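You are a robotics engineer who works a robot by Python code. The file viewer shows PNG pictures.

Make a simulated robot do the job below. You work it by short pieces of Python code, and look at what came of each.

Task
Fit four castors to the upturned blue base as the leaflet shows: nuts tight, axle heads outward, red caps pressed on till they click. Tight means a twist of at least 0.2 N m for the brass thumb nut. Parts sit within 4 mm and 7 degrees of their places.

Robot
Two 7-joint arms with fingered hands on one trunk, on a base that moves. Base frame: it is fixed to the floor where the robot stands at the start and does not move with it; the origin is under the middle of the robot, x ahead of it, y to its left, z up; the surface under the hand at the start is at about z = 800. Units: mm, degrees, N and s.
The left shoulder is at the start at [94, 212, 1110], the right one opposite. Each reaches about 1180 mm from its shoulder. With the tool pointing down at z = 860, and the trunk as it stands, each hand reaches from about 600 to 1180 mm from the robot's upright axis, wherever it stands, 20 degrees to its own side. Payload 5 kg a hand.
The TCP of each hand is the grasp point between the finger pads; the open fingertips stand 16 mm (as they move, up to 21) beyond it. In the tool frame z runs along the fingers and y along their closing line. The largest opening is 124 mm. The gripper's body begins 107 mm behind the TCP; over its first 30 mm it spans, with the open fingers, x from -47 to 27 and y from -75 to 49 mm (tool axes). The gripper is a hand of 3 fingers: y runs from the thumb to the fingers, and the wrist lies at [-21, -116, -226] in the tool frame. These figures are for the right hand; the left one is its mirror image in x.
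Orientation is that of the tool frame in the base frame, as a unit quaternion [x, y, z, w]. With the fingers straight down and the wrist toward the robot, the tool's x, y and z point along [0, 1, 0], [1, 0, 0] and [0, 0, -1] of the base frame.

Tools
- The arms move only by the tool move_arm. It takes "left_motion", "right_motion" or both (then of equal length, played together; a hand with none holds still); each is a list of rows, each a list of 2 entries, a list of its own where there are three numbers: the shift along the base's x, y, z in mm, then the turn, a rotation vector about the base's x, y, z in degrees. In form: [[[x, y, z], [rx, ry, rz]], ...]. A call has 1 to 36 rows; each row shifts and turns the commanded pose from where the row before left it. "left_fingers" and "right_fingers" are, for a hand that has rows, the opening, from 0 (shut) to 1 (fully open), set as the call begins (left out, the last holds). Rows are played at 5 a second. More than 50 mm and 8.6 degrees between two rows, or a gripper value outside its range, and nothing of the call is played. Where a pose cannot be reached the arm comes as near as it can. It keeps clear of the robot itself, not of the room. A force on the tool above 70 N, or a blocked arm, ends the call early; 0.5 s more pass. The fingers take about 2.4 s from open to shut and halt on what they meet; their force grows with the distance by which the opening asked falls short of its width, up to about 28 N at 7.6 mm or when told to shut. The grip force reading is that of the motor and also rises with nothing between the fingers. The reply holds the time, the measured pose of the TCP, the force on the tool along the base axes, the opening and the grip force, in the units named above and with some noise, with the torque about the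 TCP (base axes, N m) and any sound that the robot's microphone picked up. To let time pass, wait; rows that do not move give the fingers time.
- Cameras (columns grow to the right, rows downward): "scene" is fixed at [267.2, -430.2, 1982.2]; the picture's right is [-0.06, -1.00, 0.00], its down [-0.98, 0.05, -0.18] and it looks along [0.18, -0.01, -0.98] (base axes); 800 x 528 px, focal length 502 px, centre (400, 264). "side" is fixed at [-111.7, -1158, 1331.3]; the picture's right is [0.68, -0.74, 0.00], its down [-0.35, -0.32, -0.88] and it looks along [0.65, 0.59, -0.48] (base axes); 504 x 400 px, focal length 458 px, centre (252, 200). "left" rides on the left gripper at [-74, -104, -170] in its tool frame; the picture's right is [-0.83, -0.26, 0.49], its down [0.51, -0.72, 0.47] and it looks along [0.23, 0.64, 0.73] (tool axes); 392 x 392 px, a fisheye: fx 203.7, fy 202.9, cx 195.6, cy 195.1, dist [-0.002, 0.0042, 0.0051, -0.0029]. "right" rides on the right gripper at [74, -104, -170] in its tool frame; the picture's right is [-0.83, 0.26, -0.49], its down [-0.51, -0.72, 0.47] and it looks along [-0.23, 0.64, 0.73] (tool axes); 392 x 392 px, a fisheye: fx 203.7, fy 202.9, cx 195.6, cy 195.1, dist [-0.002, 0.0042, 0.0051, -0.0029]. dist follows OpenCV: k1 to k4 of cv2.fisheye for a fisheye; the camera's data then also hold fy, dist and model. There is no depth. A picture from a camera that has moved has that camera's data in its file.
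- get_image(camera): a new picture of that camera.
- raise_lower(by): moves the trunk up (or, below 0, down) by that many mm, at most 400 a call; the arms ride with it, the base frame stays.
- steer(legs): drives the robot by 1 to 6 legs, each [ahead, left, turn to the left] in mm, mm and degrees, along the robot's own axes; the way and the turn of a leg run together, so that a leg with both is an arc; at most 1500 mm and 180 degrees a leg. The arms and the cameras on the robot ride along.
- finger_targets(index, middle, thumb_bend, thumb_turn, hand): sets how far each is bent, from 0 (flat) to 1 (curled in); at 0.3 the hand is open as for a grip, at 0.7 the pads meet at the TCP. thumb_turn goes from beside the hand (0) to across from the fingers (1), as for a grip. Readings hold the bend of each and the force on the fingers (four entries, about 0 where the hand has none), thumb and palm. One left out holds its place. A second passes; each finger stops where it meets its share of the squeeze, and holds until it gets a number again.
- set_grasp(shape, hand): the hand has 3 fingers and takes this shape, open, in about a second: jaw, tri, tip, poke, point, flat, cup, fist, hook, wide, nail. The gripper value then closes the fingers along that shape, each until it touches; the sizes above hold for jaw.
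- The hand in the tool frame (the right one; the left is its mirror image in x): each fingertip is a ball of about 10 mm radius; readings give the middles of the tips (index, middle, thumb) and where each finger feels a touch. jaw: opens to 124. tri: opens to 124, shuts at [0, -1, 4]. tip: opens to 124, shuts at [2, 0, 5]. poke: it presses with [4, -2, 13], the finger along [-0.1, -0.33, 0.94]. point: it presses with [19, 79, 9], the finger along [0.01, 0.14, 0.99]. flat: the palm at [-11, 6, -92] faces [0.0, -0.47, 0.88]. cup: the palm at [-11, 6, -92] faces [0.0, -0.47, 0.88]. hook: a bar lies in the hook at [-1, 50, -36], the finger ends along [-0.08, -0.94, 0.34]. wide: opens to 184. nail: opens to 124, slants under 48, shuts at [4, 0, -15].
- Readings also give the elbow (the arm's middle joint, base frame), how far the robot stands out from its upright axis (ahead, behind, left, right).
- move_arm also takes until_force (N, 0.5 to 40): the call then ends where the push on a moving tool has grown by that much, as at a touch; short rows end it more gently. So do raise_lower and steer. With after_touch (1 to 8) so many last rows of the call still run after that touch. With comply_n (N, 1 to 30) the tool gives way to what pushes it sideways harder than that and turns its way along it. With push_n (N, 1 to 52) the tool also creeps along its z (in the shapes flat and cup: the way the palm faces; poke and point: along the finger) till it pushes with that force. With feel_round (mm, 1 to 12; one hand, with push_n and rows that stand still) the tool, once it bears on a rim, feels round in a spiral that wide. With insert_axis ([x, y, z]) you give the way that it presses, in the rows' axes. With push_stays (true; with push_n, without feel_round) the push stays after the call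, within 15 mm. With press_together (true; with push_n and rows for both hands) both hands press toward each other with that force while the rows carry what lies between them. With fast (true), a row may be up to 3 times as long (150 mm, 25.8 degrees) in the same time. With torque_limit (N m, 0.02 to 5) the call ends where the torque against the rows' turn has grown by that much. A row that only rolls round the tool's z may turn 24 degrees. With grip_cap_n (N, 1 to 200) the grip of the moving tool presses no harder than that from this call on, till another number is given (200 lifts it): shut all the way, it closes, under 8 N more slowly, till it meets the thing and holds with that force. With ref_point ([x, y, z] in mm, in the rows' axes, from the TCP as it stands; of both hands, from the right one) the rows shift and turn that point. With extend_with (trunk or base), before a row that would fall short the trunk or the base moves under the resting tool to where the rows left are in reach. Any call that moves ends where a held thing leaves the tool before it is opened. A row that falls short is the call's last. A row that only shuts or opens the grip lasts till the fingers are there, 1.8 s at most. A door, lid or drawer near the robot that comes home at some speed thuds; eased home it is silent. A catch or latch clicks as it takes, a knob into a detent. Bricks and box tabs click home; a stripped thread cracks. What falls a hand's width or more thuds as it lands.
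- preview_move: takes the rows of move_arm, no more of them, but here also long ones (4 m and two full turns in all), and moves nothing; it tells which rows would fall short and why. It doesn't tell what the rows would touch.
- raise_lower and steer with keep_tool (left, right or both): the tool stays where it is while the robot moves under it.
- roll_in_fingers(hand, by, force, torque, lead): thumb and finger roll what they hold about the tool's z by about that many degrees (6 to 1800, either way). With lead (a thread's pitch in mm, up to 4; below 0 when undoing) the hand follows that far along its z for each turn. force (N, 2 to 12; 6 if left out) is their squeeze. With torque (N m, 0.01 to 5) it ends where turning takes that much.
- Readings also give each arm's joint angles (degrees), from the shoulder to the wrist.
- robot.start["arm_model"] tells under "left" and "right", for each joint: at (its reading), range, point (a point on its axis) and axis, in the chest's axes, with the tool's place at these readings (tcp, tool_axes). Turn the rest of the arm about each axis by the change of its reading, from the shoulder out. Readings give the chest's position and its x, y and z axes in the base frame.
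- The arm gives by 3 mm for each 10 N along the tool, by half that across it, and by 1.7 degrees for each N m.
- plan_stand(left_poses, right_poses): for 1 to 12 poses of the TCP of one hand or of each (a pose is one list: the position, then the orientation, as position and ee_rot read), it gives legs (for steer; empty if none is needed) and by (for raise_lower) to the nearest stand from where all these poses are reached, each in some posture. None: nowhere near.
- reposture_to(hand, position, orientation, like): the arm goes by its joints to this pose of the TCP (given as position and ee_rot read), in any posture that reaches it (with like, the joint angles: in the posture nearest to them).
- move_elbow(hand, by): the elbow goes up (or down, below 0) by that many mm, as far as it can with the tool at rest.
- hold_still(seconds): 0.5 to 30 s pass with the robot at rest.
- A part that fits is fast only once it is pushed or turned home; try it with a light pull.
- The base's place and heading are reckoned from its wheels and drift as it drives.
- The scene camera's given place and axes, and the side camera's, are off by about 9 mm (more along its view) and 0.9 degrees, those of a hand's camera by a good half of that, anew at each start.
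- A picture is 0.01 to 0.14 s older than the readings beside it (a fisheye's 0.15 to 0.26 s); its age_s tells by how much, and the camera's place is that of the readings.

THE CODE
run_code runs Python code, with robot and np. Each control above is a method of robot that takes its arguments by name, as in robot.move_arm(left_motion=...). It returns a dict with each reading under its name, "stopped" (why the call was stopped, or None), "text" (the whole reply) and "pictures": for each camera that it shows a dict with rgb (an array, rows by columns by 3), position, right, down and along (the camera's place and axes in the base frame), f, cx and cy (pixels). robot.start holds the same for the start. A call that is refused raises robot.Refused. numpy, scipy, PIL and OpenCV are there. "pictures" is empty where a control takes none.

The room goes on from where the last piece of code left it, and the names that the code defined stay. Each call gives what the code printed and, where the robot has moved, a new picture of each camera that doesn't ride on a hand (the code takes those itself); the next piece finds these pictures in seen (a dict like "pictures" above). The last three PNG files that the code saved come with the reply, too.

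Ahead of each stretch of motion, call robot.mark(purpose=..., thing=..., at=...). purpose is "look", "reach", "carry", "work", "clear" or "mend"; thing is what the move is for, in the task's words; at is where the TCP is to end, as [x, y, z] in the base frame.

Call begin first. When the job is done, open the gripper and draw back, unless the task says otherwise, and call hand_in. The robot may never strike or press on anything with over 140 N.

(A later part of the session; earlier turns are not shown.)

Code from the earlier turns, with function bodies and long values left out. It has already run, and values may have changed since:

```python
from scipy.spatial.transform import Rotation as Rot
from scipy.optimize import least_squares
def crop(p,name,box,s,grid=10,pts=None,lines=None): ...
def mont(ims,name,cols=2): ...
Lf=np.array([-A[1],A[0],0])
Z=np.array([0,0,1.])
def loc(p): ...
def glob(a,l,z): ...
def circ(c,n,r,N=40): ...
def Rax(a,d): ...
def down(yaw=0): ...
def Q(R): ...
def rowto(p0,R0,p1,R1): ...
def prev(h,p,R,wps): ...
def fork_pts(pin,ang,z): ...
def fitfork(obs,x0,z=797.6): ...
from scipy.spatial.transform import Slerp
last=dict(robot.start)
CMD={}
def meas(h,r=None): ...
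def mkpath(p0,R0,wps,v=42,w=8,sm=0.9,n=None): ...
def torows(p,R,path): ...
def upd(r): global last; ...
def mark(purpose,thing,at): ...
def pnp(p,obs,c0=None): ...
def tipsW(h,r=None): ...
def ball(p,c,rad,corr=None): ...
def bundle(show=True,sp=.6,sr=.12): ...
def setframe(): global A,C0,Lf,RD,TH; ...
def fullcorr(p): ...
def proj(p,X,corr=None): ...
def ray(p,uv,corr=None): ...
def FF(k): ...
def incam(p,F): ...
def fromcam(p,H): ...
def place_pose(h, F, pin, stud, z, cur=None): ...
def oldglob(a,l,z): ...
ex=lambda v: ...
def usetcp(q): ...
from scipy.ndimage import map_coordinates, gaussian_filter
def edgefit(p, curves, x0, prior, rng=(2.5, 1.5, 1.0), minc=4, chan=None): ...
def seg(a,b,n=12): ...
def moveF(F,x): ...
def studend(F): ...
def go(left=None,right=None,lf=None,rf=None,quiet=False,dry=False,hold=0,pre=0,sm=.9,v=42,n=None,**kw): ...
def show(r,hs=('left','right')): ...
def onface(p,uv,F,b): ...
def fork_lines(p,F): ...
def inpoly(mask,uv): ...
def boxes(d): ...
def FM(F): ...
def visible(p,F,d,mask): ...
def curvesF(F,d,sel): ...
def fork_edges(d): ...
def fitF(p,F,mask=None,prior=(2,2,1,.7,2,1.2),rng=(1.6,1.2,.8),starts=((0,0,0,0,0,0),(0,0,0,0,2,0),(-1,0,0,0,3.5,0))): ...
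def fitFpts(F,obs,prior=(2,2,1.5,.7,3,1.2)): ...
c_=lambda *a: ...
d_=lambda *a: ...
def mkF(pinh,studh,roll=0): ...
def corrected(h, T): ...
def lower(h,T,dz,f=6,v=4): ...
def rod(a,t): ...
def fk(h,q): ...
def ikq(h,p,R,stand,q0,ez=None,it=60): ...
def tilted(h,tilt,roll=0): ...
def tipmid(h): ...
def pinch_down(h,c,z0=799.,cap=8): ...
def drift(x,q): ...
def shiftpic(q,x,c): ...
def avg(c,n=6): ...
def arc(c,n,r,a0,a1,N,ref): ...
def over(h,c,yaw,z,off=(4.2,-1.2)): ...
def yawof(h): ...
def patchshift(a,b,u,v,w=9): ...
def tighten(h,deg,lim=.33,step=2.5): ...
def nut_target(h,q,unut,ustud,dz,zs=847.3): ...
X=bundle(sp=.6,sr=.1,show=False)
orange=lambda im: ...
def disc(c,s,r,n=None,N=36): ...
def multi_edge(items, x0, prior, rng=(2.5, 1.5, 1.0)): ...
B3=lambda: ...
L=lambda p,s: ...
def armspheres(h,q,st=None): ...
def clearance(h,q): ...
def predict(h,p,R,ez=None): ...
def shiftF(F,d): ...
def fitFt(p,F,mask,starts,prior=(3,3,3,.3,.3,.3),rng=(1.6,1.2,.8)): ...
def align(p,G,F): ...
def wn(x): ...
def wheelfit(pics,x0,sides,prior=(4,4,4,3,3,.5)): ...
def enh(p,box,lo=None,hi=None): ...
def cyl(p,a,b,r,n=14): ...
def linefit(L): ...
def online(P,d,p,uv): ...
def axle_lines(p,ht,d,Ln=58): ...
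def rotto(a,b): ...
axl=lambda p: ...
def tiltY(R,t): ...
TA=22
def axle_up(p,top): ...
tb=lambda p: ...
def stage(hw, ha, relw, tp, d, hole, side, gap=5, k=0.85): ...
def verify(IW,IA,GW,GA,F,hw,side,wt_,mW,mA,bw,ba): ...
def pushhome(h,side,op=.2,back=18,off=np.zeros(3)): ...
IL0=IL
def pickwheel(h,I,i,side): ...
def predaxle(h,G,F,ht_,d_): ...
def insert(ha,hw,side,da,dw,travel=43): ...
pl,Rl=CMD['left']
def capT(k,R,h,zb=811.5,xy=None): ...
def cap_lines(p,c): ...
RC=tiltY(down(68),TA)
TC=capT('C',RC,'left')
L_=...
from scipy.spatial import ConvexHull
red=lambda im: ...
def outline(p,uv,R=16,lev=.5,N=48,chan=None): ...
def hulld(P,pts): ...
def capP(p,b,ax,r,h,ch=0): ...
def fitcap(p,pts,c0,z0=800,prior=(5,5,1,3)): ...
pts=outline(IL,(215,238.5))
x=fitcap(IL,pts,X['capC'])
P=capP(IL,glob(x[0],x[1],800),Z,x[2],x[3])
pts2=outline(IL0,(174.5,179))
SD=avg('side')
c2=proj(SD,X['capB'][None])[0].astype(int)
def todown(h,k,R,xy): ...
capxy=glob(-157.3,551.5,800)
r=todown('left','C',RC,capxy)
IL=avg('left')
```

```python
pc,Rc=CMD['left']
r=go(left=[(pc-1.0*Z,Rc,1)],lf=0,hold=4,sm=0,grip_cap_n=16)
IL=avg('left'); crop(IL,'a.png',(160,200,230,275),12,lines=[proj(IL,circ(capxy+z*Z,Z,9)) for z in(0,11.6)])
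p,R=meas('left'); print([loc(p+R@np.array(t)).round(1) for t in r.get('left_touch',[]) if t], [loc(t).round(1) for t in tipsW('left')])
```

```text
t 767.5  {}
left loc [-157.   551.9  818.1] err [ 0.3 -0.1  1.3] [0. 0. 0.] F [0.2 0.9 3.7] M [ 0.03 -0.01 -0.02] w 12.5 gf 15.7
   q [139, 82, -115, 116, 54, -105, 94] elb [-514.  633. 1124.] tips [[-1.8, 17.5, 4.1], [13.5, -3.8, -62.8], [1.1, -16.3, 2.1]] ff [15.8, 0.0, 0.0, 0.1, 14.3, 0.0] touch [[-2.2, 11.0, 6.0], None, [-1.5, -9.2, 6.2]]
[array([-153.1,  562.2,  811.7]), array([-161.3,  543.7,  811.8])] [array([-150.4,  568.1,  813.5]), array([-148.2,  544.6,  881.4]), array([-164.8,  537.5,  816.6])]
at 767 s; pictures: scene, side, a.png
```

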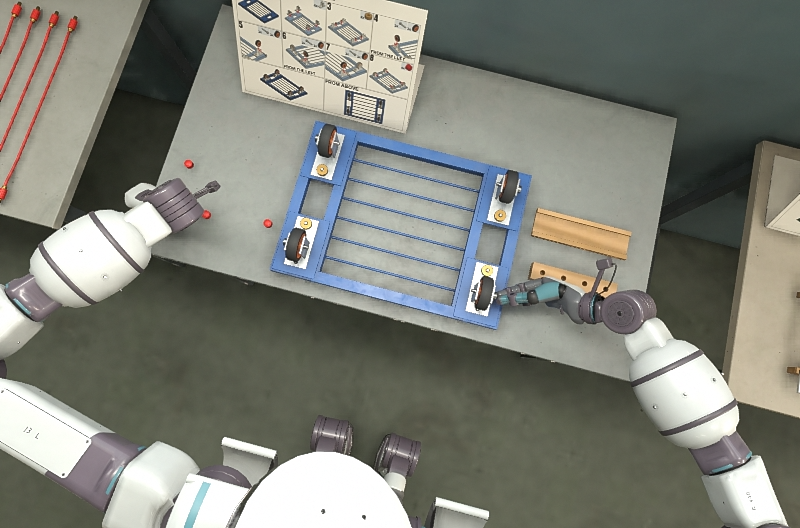

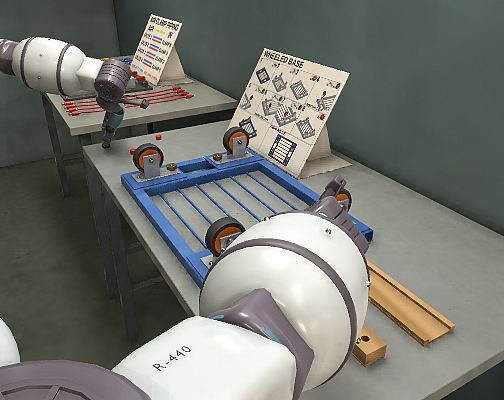

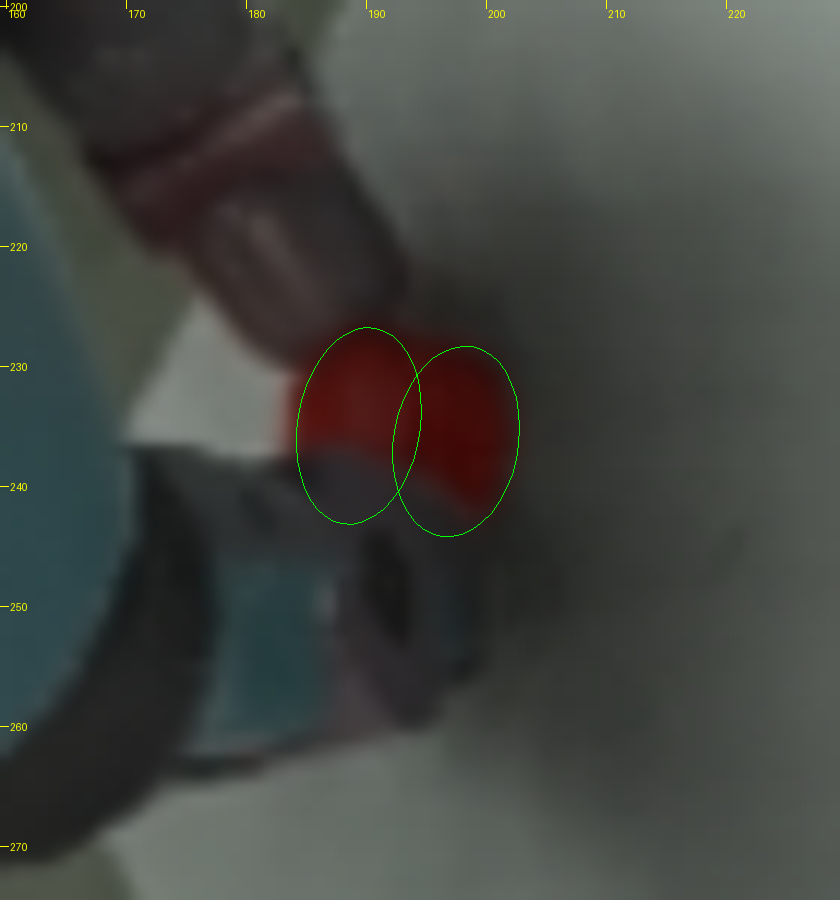

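```python
IL1=IL; pc,Rc=CMD['left']
mark('carry','red cap to the near-right axle',glob(-125,-165,879.5))
r=go(left=[(pc+14*Z,Rc,4)],hold=2,sm=0)
IL=avg('left'); mont([crop(IL1,None,(170,210,215,260),16),crop(IL,None,(170,210,215,260),16)],'a.png')
```

```text
t 769.2 STOP stopped in row 6 (left hand): the held thing left the tool; the commanded pose is now the measured one {}
left loc [-154.9  550.6  830. ] err [0. 0. 0.] [0. 0. 0.] F [-0.6  0.1  0.4] M [ 0.01  0.01 -0.01] w 0.1 gf 7.7
   q [139, 82, -114, 116, 54, -106, 93] elb [-519.  631. 1127.] tips [[-3.1, 9.8, 6.1], [12.8, -4.1, -57.1], [-0.7, -9.4, 4.5]]
at 769 s; pictures: scene, side, a.png
```

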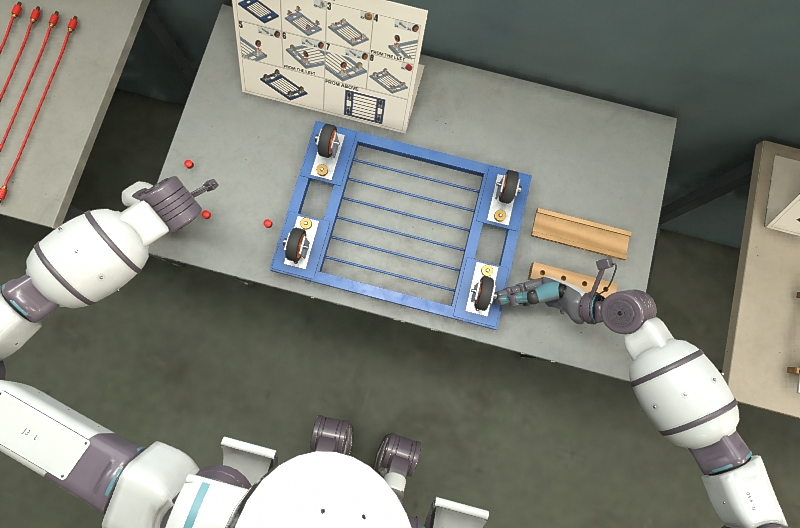

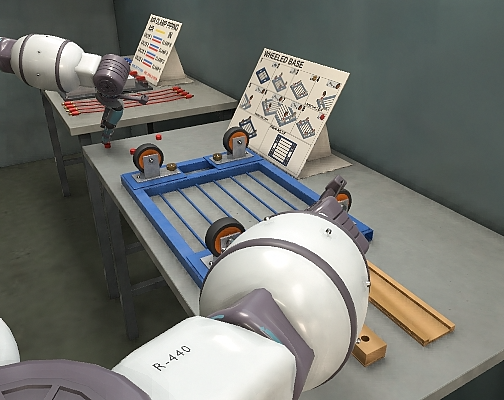

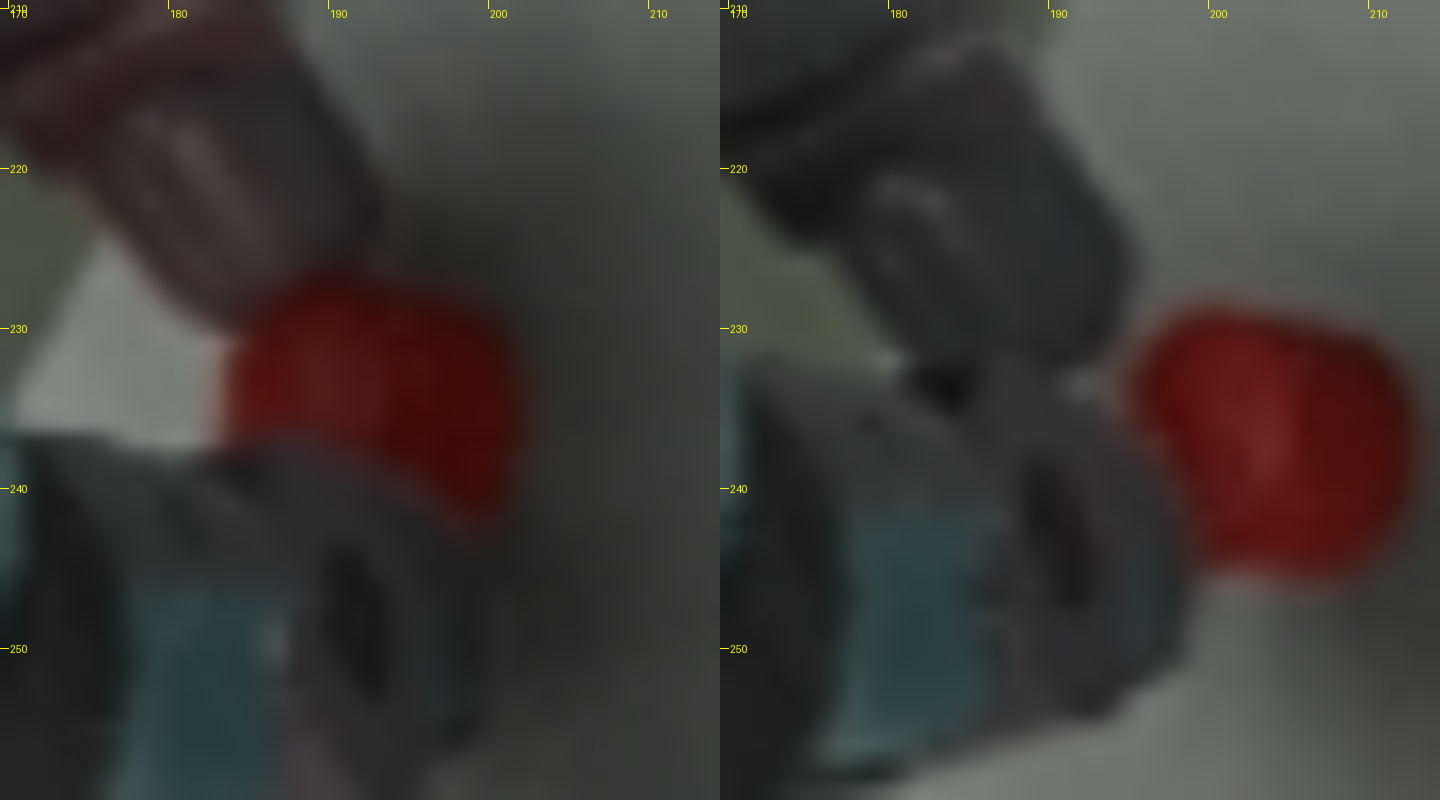

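```python
def capR(h,yaw,t=22,pitch=7):
    R=tiltY(down(yaw),t if h=='left' else -t); return Rax(np.cross(R[:,1],Z),pitch)@R
def capT(k,R,h,zb=813,xy=None):
    c=X['cap'+k].copy() if xy is None else xy.copy(); c[2]=zb
    return c-R@np.array([1.2 if h=='right' else -1.0,-1,3.6])
RC=capR('left',68); TC=capT('C',RC,'left',xy=capxy); print(loc(TC))
mark('mend','red cap',TC)
r=go(left=[(TC+16*Z,RC,4)],lf=.19,hold=2,sm=0)
IL=avg('left'); crop(IL,'a.png',(165,205,235,270),13,lines=[proj(IL,circ(capxy+z*Z,Z,9)) for z in(0,11.6)])
```

```text
[-156.71  551.84  816.81]
t 770.1  {}
left loc [-157.3  553.2  833.4] err [-0.6  1.4  0.6] [-0.1  0.   0.1] F [-0.2 -0.4  0.3] M [-0.03  0.01  0.01] w 21.7 gf 0.0
   q [138, 81, -115, 119, 48, -110, 96] elb [-516.  631. 1127.] tips [[-2.0, 21.5, 5.1], [12.8, -4.1, -57.1], [-0.3, -22.3, 3.8]]
at 770 s; pictures: scene, side, a.png
```

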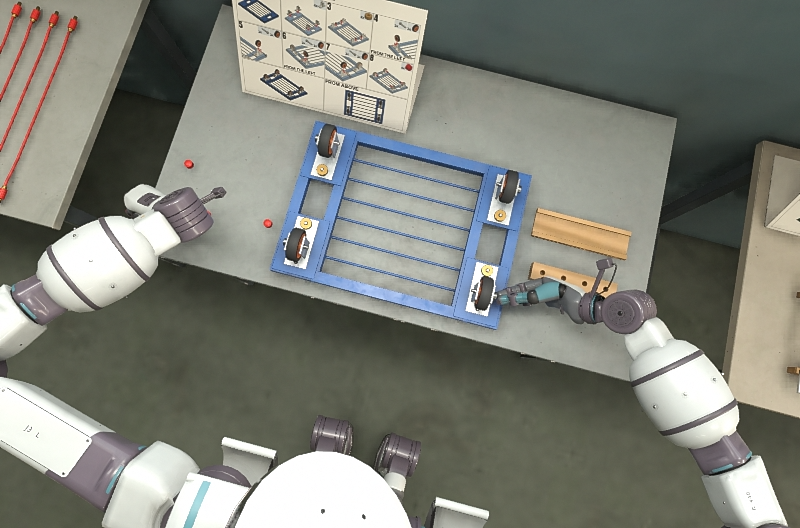

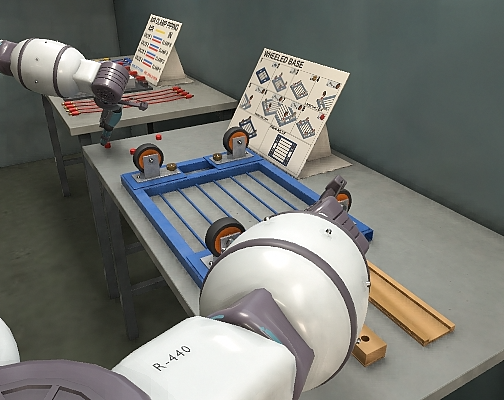

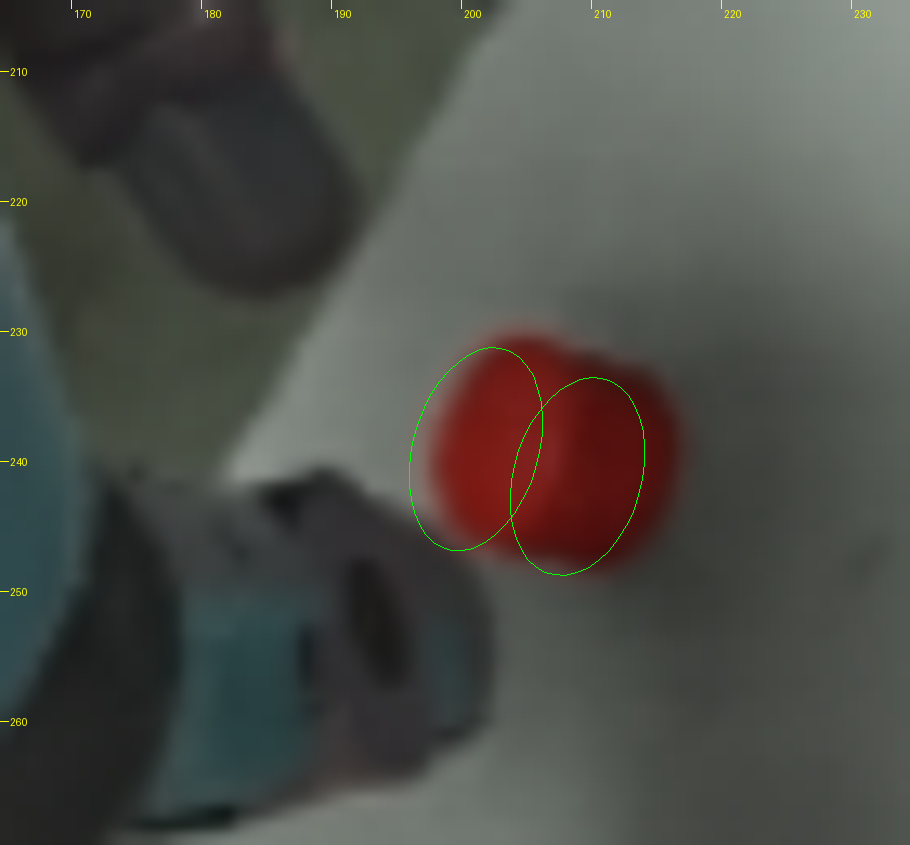

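```python
pts=outline(IL,(207.5,239.5)); x=fitcap(IL,pts,X['capC'],z0=799.7)
capxy=glob(x[0],x[1],800); T=capT('C',RC,'left',813,capxy); e=meas('left')[0]-CMD['left'][0]; cp=T-e; print(loc(cp))
r=go(left=[(cp+9*Z,RC,4),(cp-4*Z,RC,2)],sm=0,until_force=3)
IL=avg('left'); crop(IL,'a.png',(165,205,225,265),14,lines=[proj(IL,circ(capxy+z*Z,Z,9)) for z in(0,11.6)])
def where(h):
    p,R=meas(h); print('touch',[loc(p+R@np.array(t)).round(1) for t in last.get(h+'_touch',[]) if t],'tips',[loc(t).round(1) for t in tipsW(h)[::2]])
where('left')
```

```text
cap [-154.67  548.91    8.83   11.9 ] 0.11962880901752422
[-153.44  547.9   816.21]
t 772.1 STOP stopped in row 7 (left hand): the force on the tool changed by as much as was asked; the commanded pose now lies on the row's line, as far along as th {}
left loc [-154.5  547.6  819.9] err [0. 0. 0.] [0. 0. 0.] F [-0.4  0.3  0.9] M [0.03 0.01 0.02] w 22.3 gf 0.0
   q [136, 80, -115, 119, 48, -109, 98] elb [-507.  632. 1120.] tips [[-2.0, 21.5, 5.1], [12.8, -4.1, -57.1], [-0.6, -22.8, 4.1]] ff [0.0, 0.0, 0.0, 0.1, 0.4, 0.0] touch [None, None, [-4.3, -26.5, 17.1]]
touch [array([-165.7,  526. ,  799.4])] tips [array([-146.3,  568. ,  817. ]), array([-163.6,  527.4,  813.2])]
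at 772 s; pictures: scene, side, a.png
```

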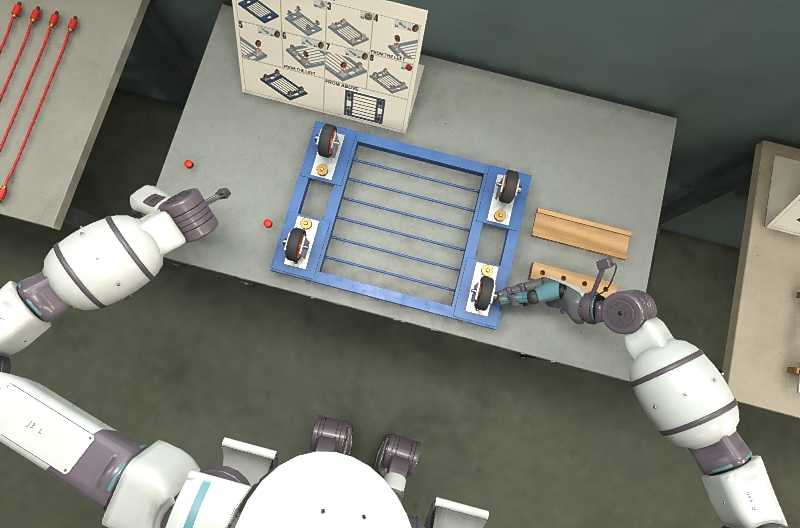

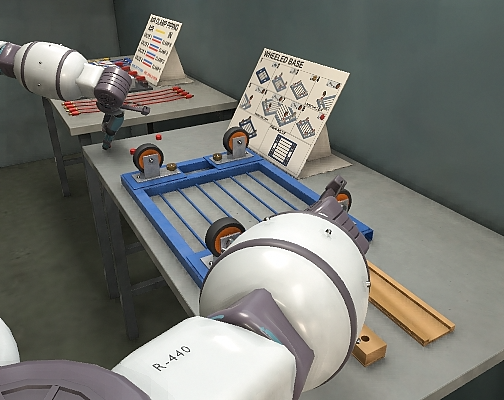

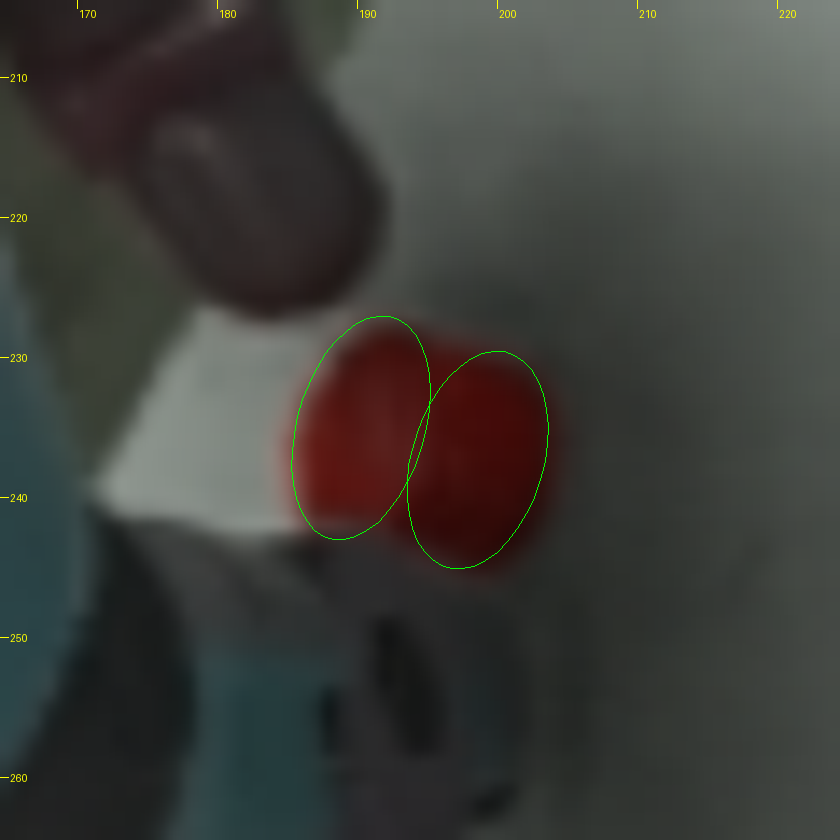

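```python
pc,Rc=CMD['left']; RC=capR('left',68,pitch=4.5)
r=go(left=[(pc-2.2*Z,RC,2.2)],sm=0,quiet=True); where('left'); print(r['left_ft_force'])
r=go(left=[(pc-4.2*Z,RC,2)],lf=0,hold=4,sm=0,grip_cap_n=14); where('left')
IL1=avg('left'); crop(IL1,'a.png',(165,205,225,265),14,lines=[proj(IL1,circ(capxy+z*Z,Z,9)) for z in(0,11.6)])
```

```text
touch [array([-164.8,  525.8,  799.9])] tips [array([-144.5,  568.6,  815.9]), array([-162.1,  527.9,  813.8])]
[0.8, 0.0, 2.9]
t 774.5  {}
left loc [-154.7  548.   818.5] err [-0.2  0.3  2.8] [ 0.   0.  -0.2] F [ 0.1 -1.5  6. ] M [-0.02  0.03  0.02] w 13.0 gf 13.8
   q [136, 81, -114, 118, 50, -107, 96] elb [-511.  631. 1122.] tips [[-3.4, 14.2, 4.8], [11.8, -5.1, -63.8], [2.1, -18.9, 3.1]] ff [14.1, 0.0, 0.0, 0.1, 16.2, 0.0] touch [[-3.0, 6.7, 5.4], None, [-0.6, -12.6, 6.4]]
touch [array([-151.3,  554.3,  812.9]), array([-161. ,  537.5,  811.4])] tips [array([-147.9,  561. ,  813.9]), array([-164.6,  531.8,  814.9])]
at 775 s; pictures: scene, side, a.png
```

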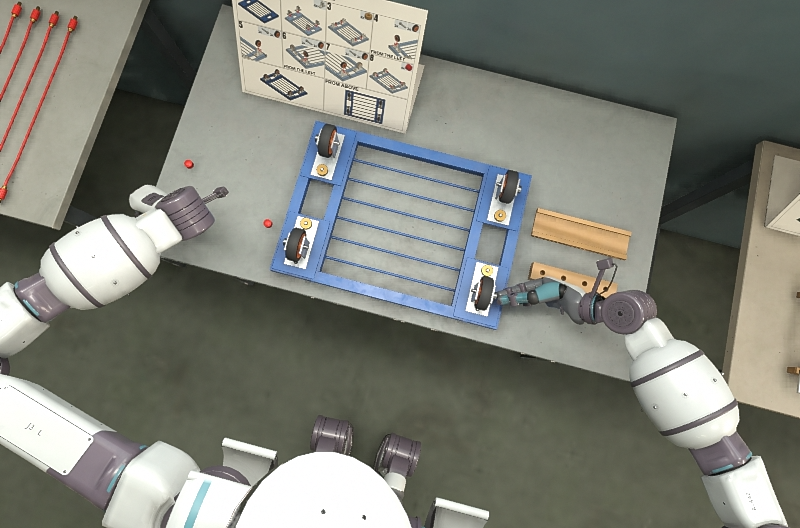

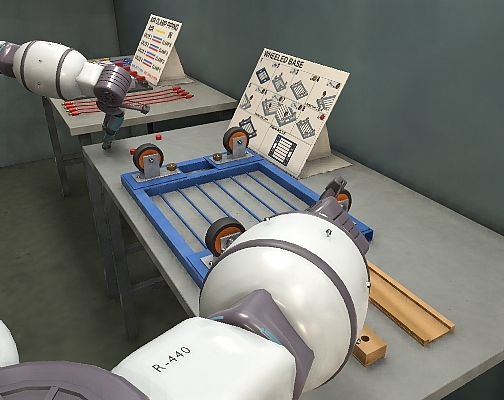

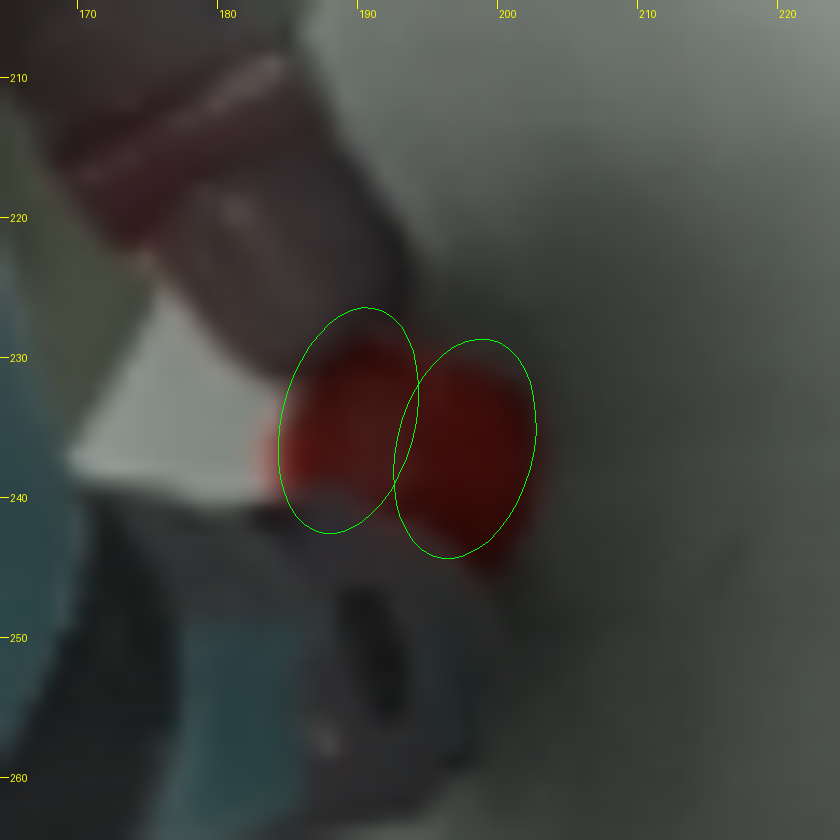

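```python
pc,Rc=CMD['left']
mark('carry','red cap to the near-right axle',glob(-125,-165,879.5))
r=go(left=[(pc+16*Z,Rc,4)],hold=3,sm=0); where('left')
IL=avg('left'); mont([crop(IL1,None,(170,210,215,260),16),crop(IL,None,(170,210,215,260),16)],'a.png')
```

```text
t 776.6  {}
left loc [-154.6  548.4  831.5] err [-0.2  0.8 -0.2] [ 0.   0.  -0.4] F [ 0.3  0.1 -0.1] M [0.02 0.02 0.01] w 10.4 gf 6.2
   q [137, 81, -113, 118, 50, -109, 95] elb [-515.  632. 1127.] tips [[-2.9, 14.5, 5.9], [12.5, -1.9, -70.9], [-1.2, -18.9, 4.3]] ff [5.8, 0.1, 0.0, 0.0, 5.6, 0.0] touch [[-2.9, 8.2, 7.8], None, [-3.8, -9.8, 6.8]]
touch [array([-151.5,  556.7,  823.9]), array([-157.2,  539.6,  823. ])] tips [array([-148.5,  562.1,  826.1]), array([-162.1,  531.5,  825.6])]
at 777 s; pictures: scene, side, a.png
```

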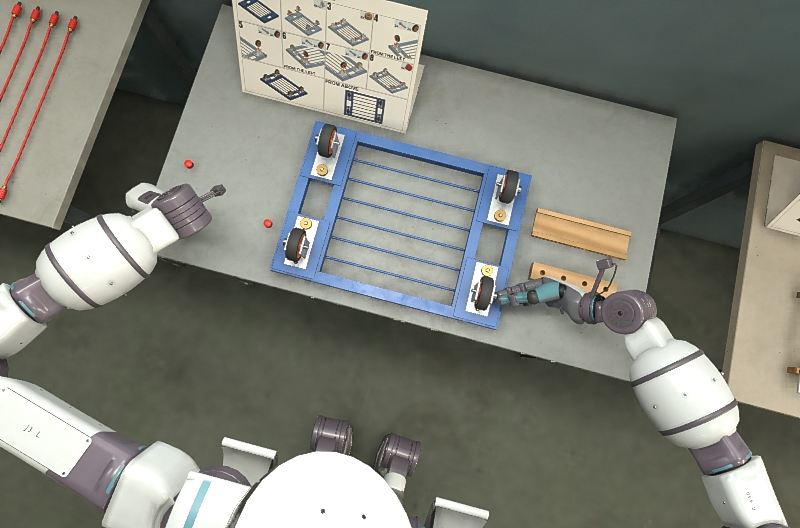

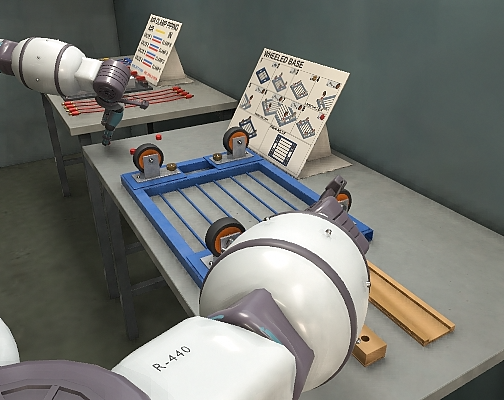

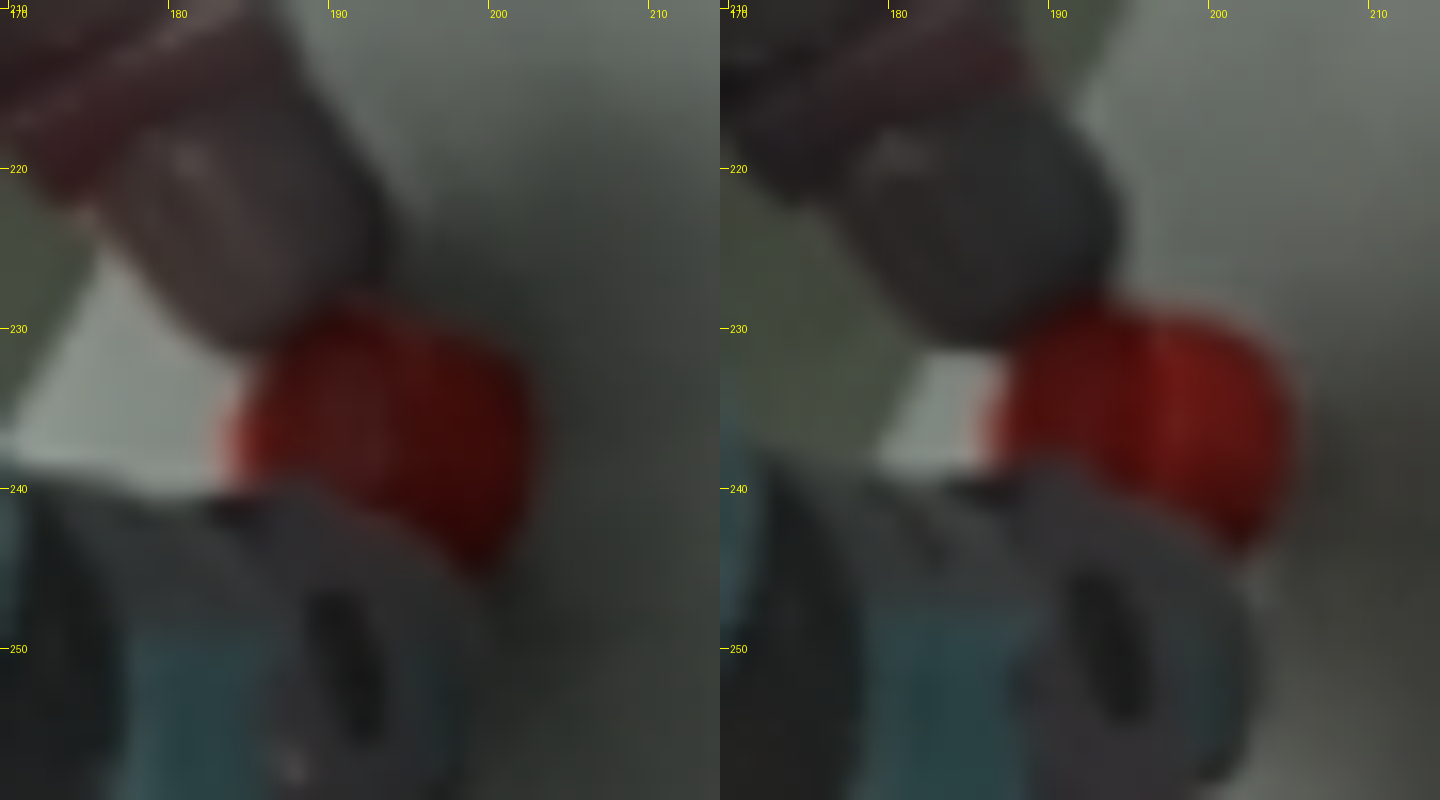

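```python
def handlow(h,p,R):
    s=1 if h=='right' else -1
    pts={'cam':((74*s,-104,-170),25),'b1':((-47*s,0,-107),0),'b2':((27*s,0,-107),0),'b3':((-30*s,49,-107),0),'b4':((20*s,49,-107),0),'mid':((-14*s,5,-40),13)}
    return min((round((p+R@np.array(c))[2]-r-800),k) for k,(c,r) in pts.items())
def scan(h,p,Rs,q0=None,ez=1100,st=None):
    st=st or (np.array(last['chest position']),np.array(last['chest axes']).T); out=[]
    for lab,R in Rs:
        o=ikq(h,p,R,st,q0 or [125,45,-100,100,60,-70,60],ez=ez)
        if o[0]<1 and o[1]>3: print('  ',lab,o[2].round().astype(int).tolist(),'elb',loc(o[3][3]).round().tolist(),'clr',clearance(h,o[2])[0],handlow(h,p,R))
for k,h,s in(('C','left',1),('A','left',1),('B','right',-1),('D','right',-1)):
    p=X['cap'+k].copy(); p[2]=814; print(k,h)
    scan(h,p,[((t,yw),tiltY(down(yw),s*t)) for t in(48,) for yw in range(-30,181,15)])
```

```text
C left
   (48, -30) [126, 108, -111, 132, 19, -41, 12] elb [-733.0, 630.0, 1100.0] clr (148, 'table', 9) (38, 'mid')
   (48, -15) [126, 102, -112, 133, 15, -60, 27] elb [-683.0, 639.0, 1100.0] clr (135, 'table', 9) (38, 'mid')
   (48, 0) [129, 94, -115, 132, 16, -78, 38] elb [-623.0, 644.0, 1100.0] clr (122, 'table', 9) (38, 'mid')
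   (48, 15) [125, 87, -110, 129, 22, -93, 48] elb [-562.0, 640.0, 1104.0] clr (109, 'NL', 9) (38, 'mid')
   (48, 30) [126, 81, -110, 124, 30, -104, 58] elb [-509.0, 631.0, 1105.0] clr (84, 'NL', 9) (38, 'mid')
A left
   (48, -30) [121, 86, -104, 115, 23, -43, 16] elb [-556.0, 640.0, 1103.0] clr (114, 'table', 9) (38, 'mid')
   (48, -15) [121, 81, -104, 115, 21, -60, 28] elb [-513.0, 632.0, 1100.0] clr (114, 'table', 9) (38, 'mid')
   (48, 0) [122, 75, -104, 112, 23, -76, 38] elb [-464.0, 618.0, 1100.0] clr (103, 'NL', 9) (38, 'mid')
   (48, 15) [123, 69, -105, 107, 28, -89, 46] elb [-417.0, 599.0, 1100.0] clr (83, 'NL', 9) (38, 'mid')
   (48, 30) [126, 63, -109, 100, 35, -99, 55] elb [-372.0, 576.0, 1111.0] clr (90, 'NL', 9) (38, 'mid')
   (48, 45) [131, 57, -116, 92, 46, -104, 64] elb [-330.0, 547.0, 1133.0] clr (82, 'FL', 9) (38, 'mid')
   (48, 60) [135, 51, -123, 82, 59, -107, 73] elb [-294.0, 516.0, 1153.0] clr (82, 'FL', 9) (38, 'mid')
   (48, 75) [135, 46, -126, 72, 71, -111, 79] elb [-268.0, 489.0, 1155.0] clr (105, 'FL', 9) (38, 'mid')
B right
   (48, 90) [120, -17, -103, 88, 27, -59, 23] elb [-173.0, -84.0, 1074.0] clr (40, 'NL', 6) (38, 'mid')
   (48, 105) [121, -12, -103, 90, 31, -43, 11] elb [-159.0, -122.0, 1079.0] clr (31, 'NL', 7) (38, 'mid')
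   (48, 120) [122, -9, -104, 88, 44, -28, -9] elb [-151.0, -150.0, 1084.0] clr (23, 'NL', 9) (38, 'mid')
   (48, 135) [139, -14, -122, 84, 26, 1, 21] elb [-170.0, -111.0, 1207.0] clr (16, 'NL', 9) (38, 'mid')
   (48, 150) [129, -10, -112, 77, -26, 22, 55] elb [-152.0, -142.0, 1134.0] clr (17, 'NL', 9) (38, 'mid')
   (48, 165) [123, -11, -106, 67, -27, 43, 42] elb [-156.0, -130.0, 1091.0] clr (34, 'NL', 7) (38, 'mid')
D right
   (48, 45) [123, -18, -105, 90, 34, -97, 51] elb [-173.0, -80.0, 1094.0] clr (53, 'NL', 6) (38, 'mid')
   (48, 60) [121, -11, -104, 98, 27, -88, 42] elb [-157.0, -129.0, 1079.0] clr (54, 'NL', 7) (38, 'mid')
   (48, 75) [122, -6, -105, 104, 24, -75, 35] elb [-145.0, -176.0, 1087.0] clr (66, 'NL', 9) (38, 'mid')
   (48, 90) [124, 0, -106, 107, 23, -59, 27] elb [-139.0, -222.0, 1096.0] clr (46, 'NL', 9) (38, 'mid')
   (48, 105) [124, 5, -106, 107, 26, -43, 15] elb [-138.0, -263.0, 1100.0] clr (28, 'NL', 9) (38, 'mid')
   (48, 120) [125, 8, -106, 105, 39, -26, -6] elb [-139.0, -292.0, 1104.0] clr (32, 'NL', 9) (38, 'mid')
   (48, 135) [139, 3, -122, 100, 28, 1, 10] elb [-147.0, -256.0, 1213.0] clr (41, 'NL', 9) (38, 'mid')
   (48, 150) [133, 6, -116, 93, -16, 20, 42] elb [-141.0, -274.0, 1168.0] clr (45, 'NL', 9) (38, 'mid')
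   (48, 165) [127, 5, -110, 84, -23, 41, 37] elb [-138.0, -269.0, 1122.0] clr (62, 'NL', 9) (38, 'mid')
at 777 s; pictures: none, as the robot has not moved
```

```python
mark('mend','red cap',TC)
pc,Rc=CMD['left']
r=go(left=[(pc-17*Z,Rc,3)],sm=0,until_force=1.5); where('left')
pc,Rc=CMD['left']
r=go(left=[(pc+.4*Z,Rc,1),(pc+16*Z,Rc,6)],lf=.2,pre=2,sm=0,quiet=True)
TB=48; RC=capR('left',25,TB,5); TC=capT('C',RC,'left',811.5,capxy)
r=go(left=[(TC+20*Z,RC)],hold=2)
IL=avg('left'); crop(IL,'a.png',(165,205,245,270),12,lines=[proj(IL,circ(capxy+z*Z,Z,9)) for z in(0,11.6)])
```

```text
t 778.5 STOP stopped in row 6 (left hand): the force on the tool changed by as much as was asked; the commanded pose now lies on the row's line, as far along as th {}
left loc [-155.4  547.   819.3] err [0. 0. 0.] [0. 0. 0.] F [0.8 0.9 1.1] M [-0.   -0.02  0.01] w 11.3 gf 7.4
   q [136, 81, -113, 118, 49, -108, 96] elb [-513.  631. 1121.] tips [[-3.0, 14.8, 4.8], [12.5, -1.9, -70.9], [1.8, -19.2, 4.1]] ff [6.5, 0.0, 0.0, 0.1, 6.6, 0.0] touch [[-3.5, 7.7, 7.0], None, [-1.5, -11.4, 6.1]]
touch [array([-151.7,  554.4,  812.1]), array([-160.4,  537.3,  812.2])] tips [array([-148.7,  560.7,  814.9]), array([-165.6,  530.7,  814.7])]
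t 783.1  {}
left loc [-152.5  548.6  834.6] err [ 0.7  1.2 -0.1] [ 0.3 -0.4  0.1] F [-0.  -0.2  0. ] M [-0.01 -0.03  0.01] w 21.4 gf 0.1
   q [134, 82, -118, 128, 23, -102, 58] elb [-525.  635. 1114.] tips [[-1.6, 21.8, 6.2], [13.0, -4.9, -57.0], [-0.4, -23.0, 3.7]]
at 783 s; pictures: scene, side, a.png
```

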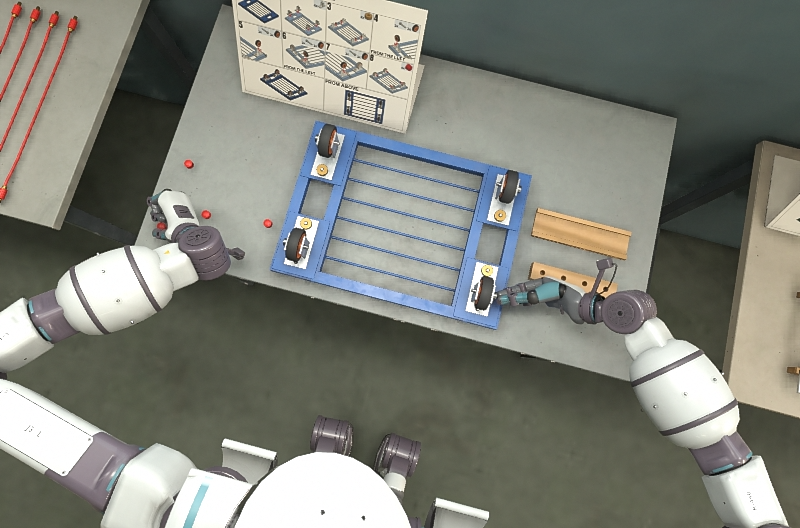

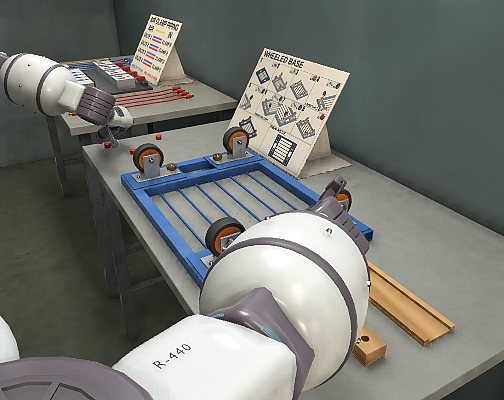

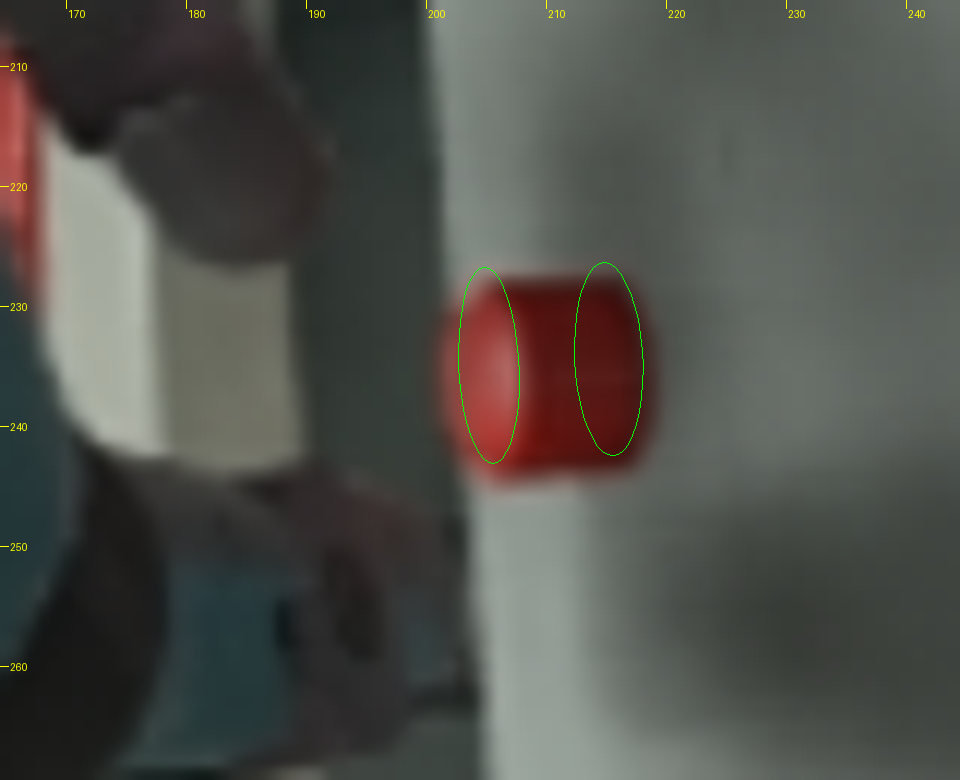

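```python
def onray(p,uv,guess):
    t,d=ray(p,uv); dh=d-Z*(d@Z); dh/=np.linalg.norm(dh); n=np.cross(Z,dh); g=guess+n*((t-guess)@n); return g,t[2]+d[2]*((g-t)@dh)/(d@dh)
g,zc=onray(IL,(210.3,235.9),glob(-156,546.3,800)); print(loc(g),zc)
SS=avg('scene'); print('scene',proj(SS,(g+12*Z)[None]))
capxy=g; T=capT('C',RC,'left',811.5,capxy); e=meas('left')[0]-CMD['left'][0]; cp=T-.7*e; print(loc(cp))
r=go(left=[(cp+8*Z,RC,5),(cp-4*Z,RC,2)],sm=0,until_force=3); where('left')
IL=avg('left'); crop(IL,'a.png',(165,205,225,265),14,lines=[proj(IL,circ(capxy+z*Z,Z,9)) for z in(0,11.6)])
crop(SS,'b.png',(140,200,190,245),16,pts=proj(SS,(g+12*Z)[None]))
```

```text
[-156.29  546.33  800.  ] 806.6724554987604
scene [[161.37 225.82]]
[-155.27  544.    814.82]
t 785.5 STOP stopped in row 8 (left hand): the force on the tool changed by as much as was asked; the commanded pose now lies on the row's line, as far along as th {}
left loc [-154.9  545.3  816. ] err [0. 0. 0.] [0. 0. 0.] F [-1.4  1.8  2.3] M [0.02 0.04 0.  ] w 25.3 gf 0.1
   q [132, 82, -119, 127, 22, -102, 60] elb [-519.  633. 1109.] tips [[-2.3, 22.4, 4.8], [13.0, -4.9, -57.0], [0.7, -23.1, 4.5]] ff [0.0, 0.0, 0.0, 0.1, 1.6, 0.1] touch [None, None, [-4.3, -26.5, 17.5]]
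touch [array([-181.8,  543.8,  798.7])] tips [array([-135.1,  556.8,  813.2]), array([-177.1,  539. ,  811.4])]
at 786 s; pictures: scene, side, a.png, b.png
```

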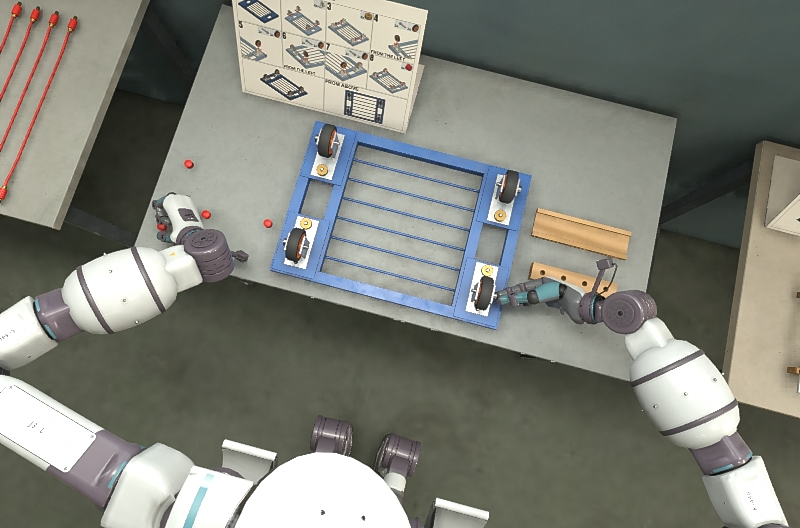

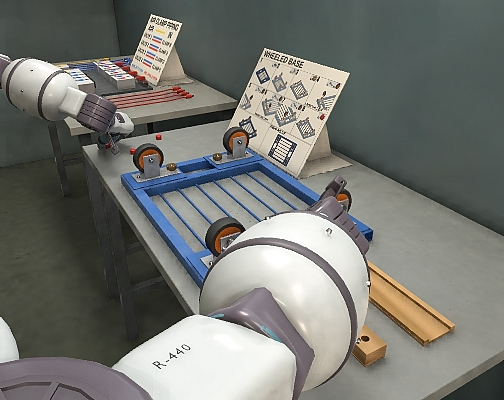

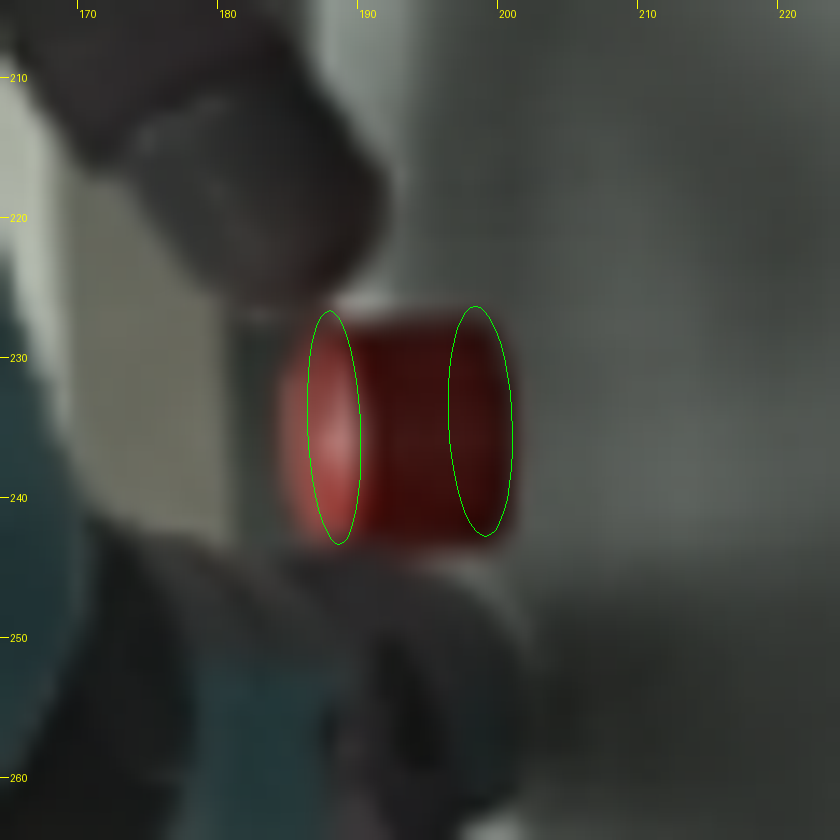

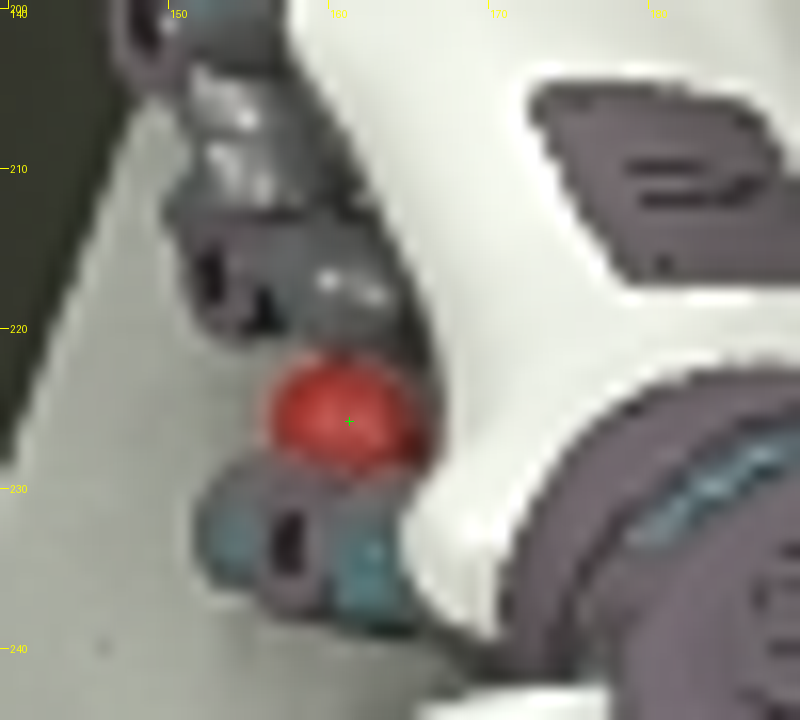

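```python
pc,Rc=CMD['left']; RC=capR('left',25,TB,4.3)
r=go(left=[(pc-3.6*Z,RC,2)],lf=0,hold=4,sm=0,grip_cap_n=14); where('left')
IL1=avg('left'); pc,Rc=CMD['left']
r=go(left=[(pc+14*Z,Rc,4)],hold=3,sm=0); where('left')
IL=avg('left'); mont([crop(IL1,None,(170,210,215,260),16),crop(IL,None,(170,210,215,260),16)],'a.png')
```

```text
t 787.6  {}
left loc [-154.8  545.5  814.2] err [0.  0.2 1.8] [ 0.1 -0.3  0.2] F [-0.   0.5  5.4] M [ 0.1  -0.05  0.03] w 14.3 gf 14.3
   q [132, 82, -118, 127, 23, -102, 60] elb [-519.  631. 1112.] tips [[-3.3, 16.9, 4.4], [12.6, -5.0, -66.2], [1.4, -15.8, 2.6]] ff [16.7, 0.0, 0.1, 0.0, 12.5, 0.1] touch [[-2.9, 13.5, 8.4], None, [-0.1, -9.1, 4.0]]
touch [array([-143.9,  555.4,  807.5]), array([-164.1,  544.3,  810.7])] tips [array([-139.7,  553.8,  810.2]), array([-170.3,  541.4,  812.2])]
t 789.4  {}
left loc [-154.6  545.3  826.1] err [ 0.3 -0.  -0.3] [-0.1  0.   0.1] F [-0.1 -0.   0.2] M [-0.01 -0.03  0.01] w 14.3 gf 6.6
   q [132, 82, -117, 127, 24, -102, 58] elb [-520.  634. 1113.] tips [[-1.8, 16.0, 5.0], [12.4, -2.9, -72.3], [1.6, -17.3, 2.5]] ff [5.9, 0.1, 0.0, 0.1, 5.9, 0.0] touch [[-1.8, 8.9, 5.5], None, [0.7, -8.9, 4.1]]
touch [array([-147.4,  551.8,  821.8]), array([-163.9,  544.7,  823.2])] tips [array([-140.9,  554.5,  822.6]), array([-171.4,  540.6,  824.3])]
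at 789 s; pictures: scene, side, a.png
```

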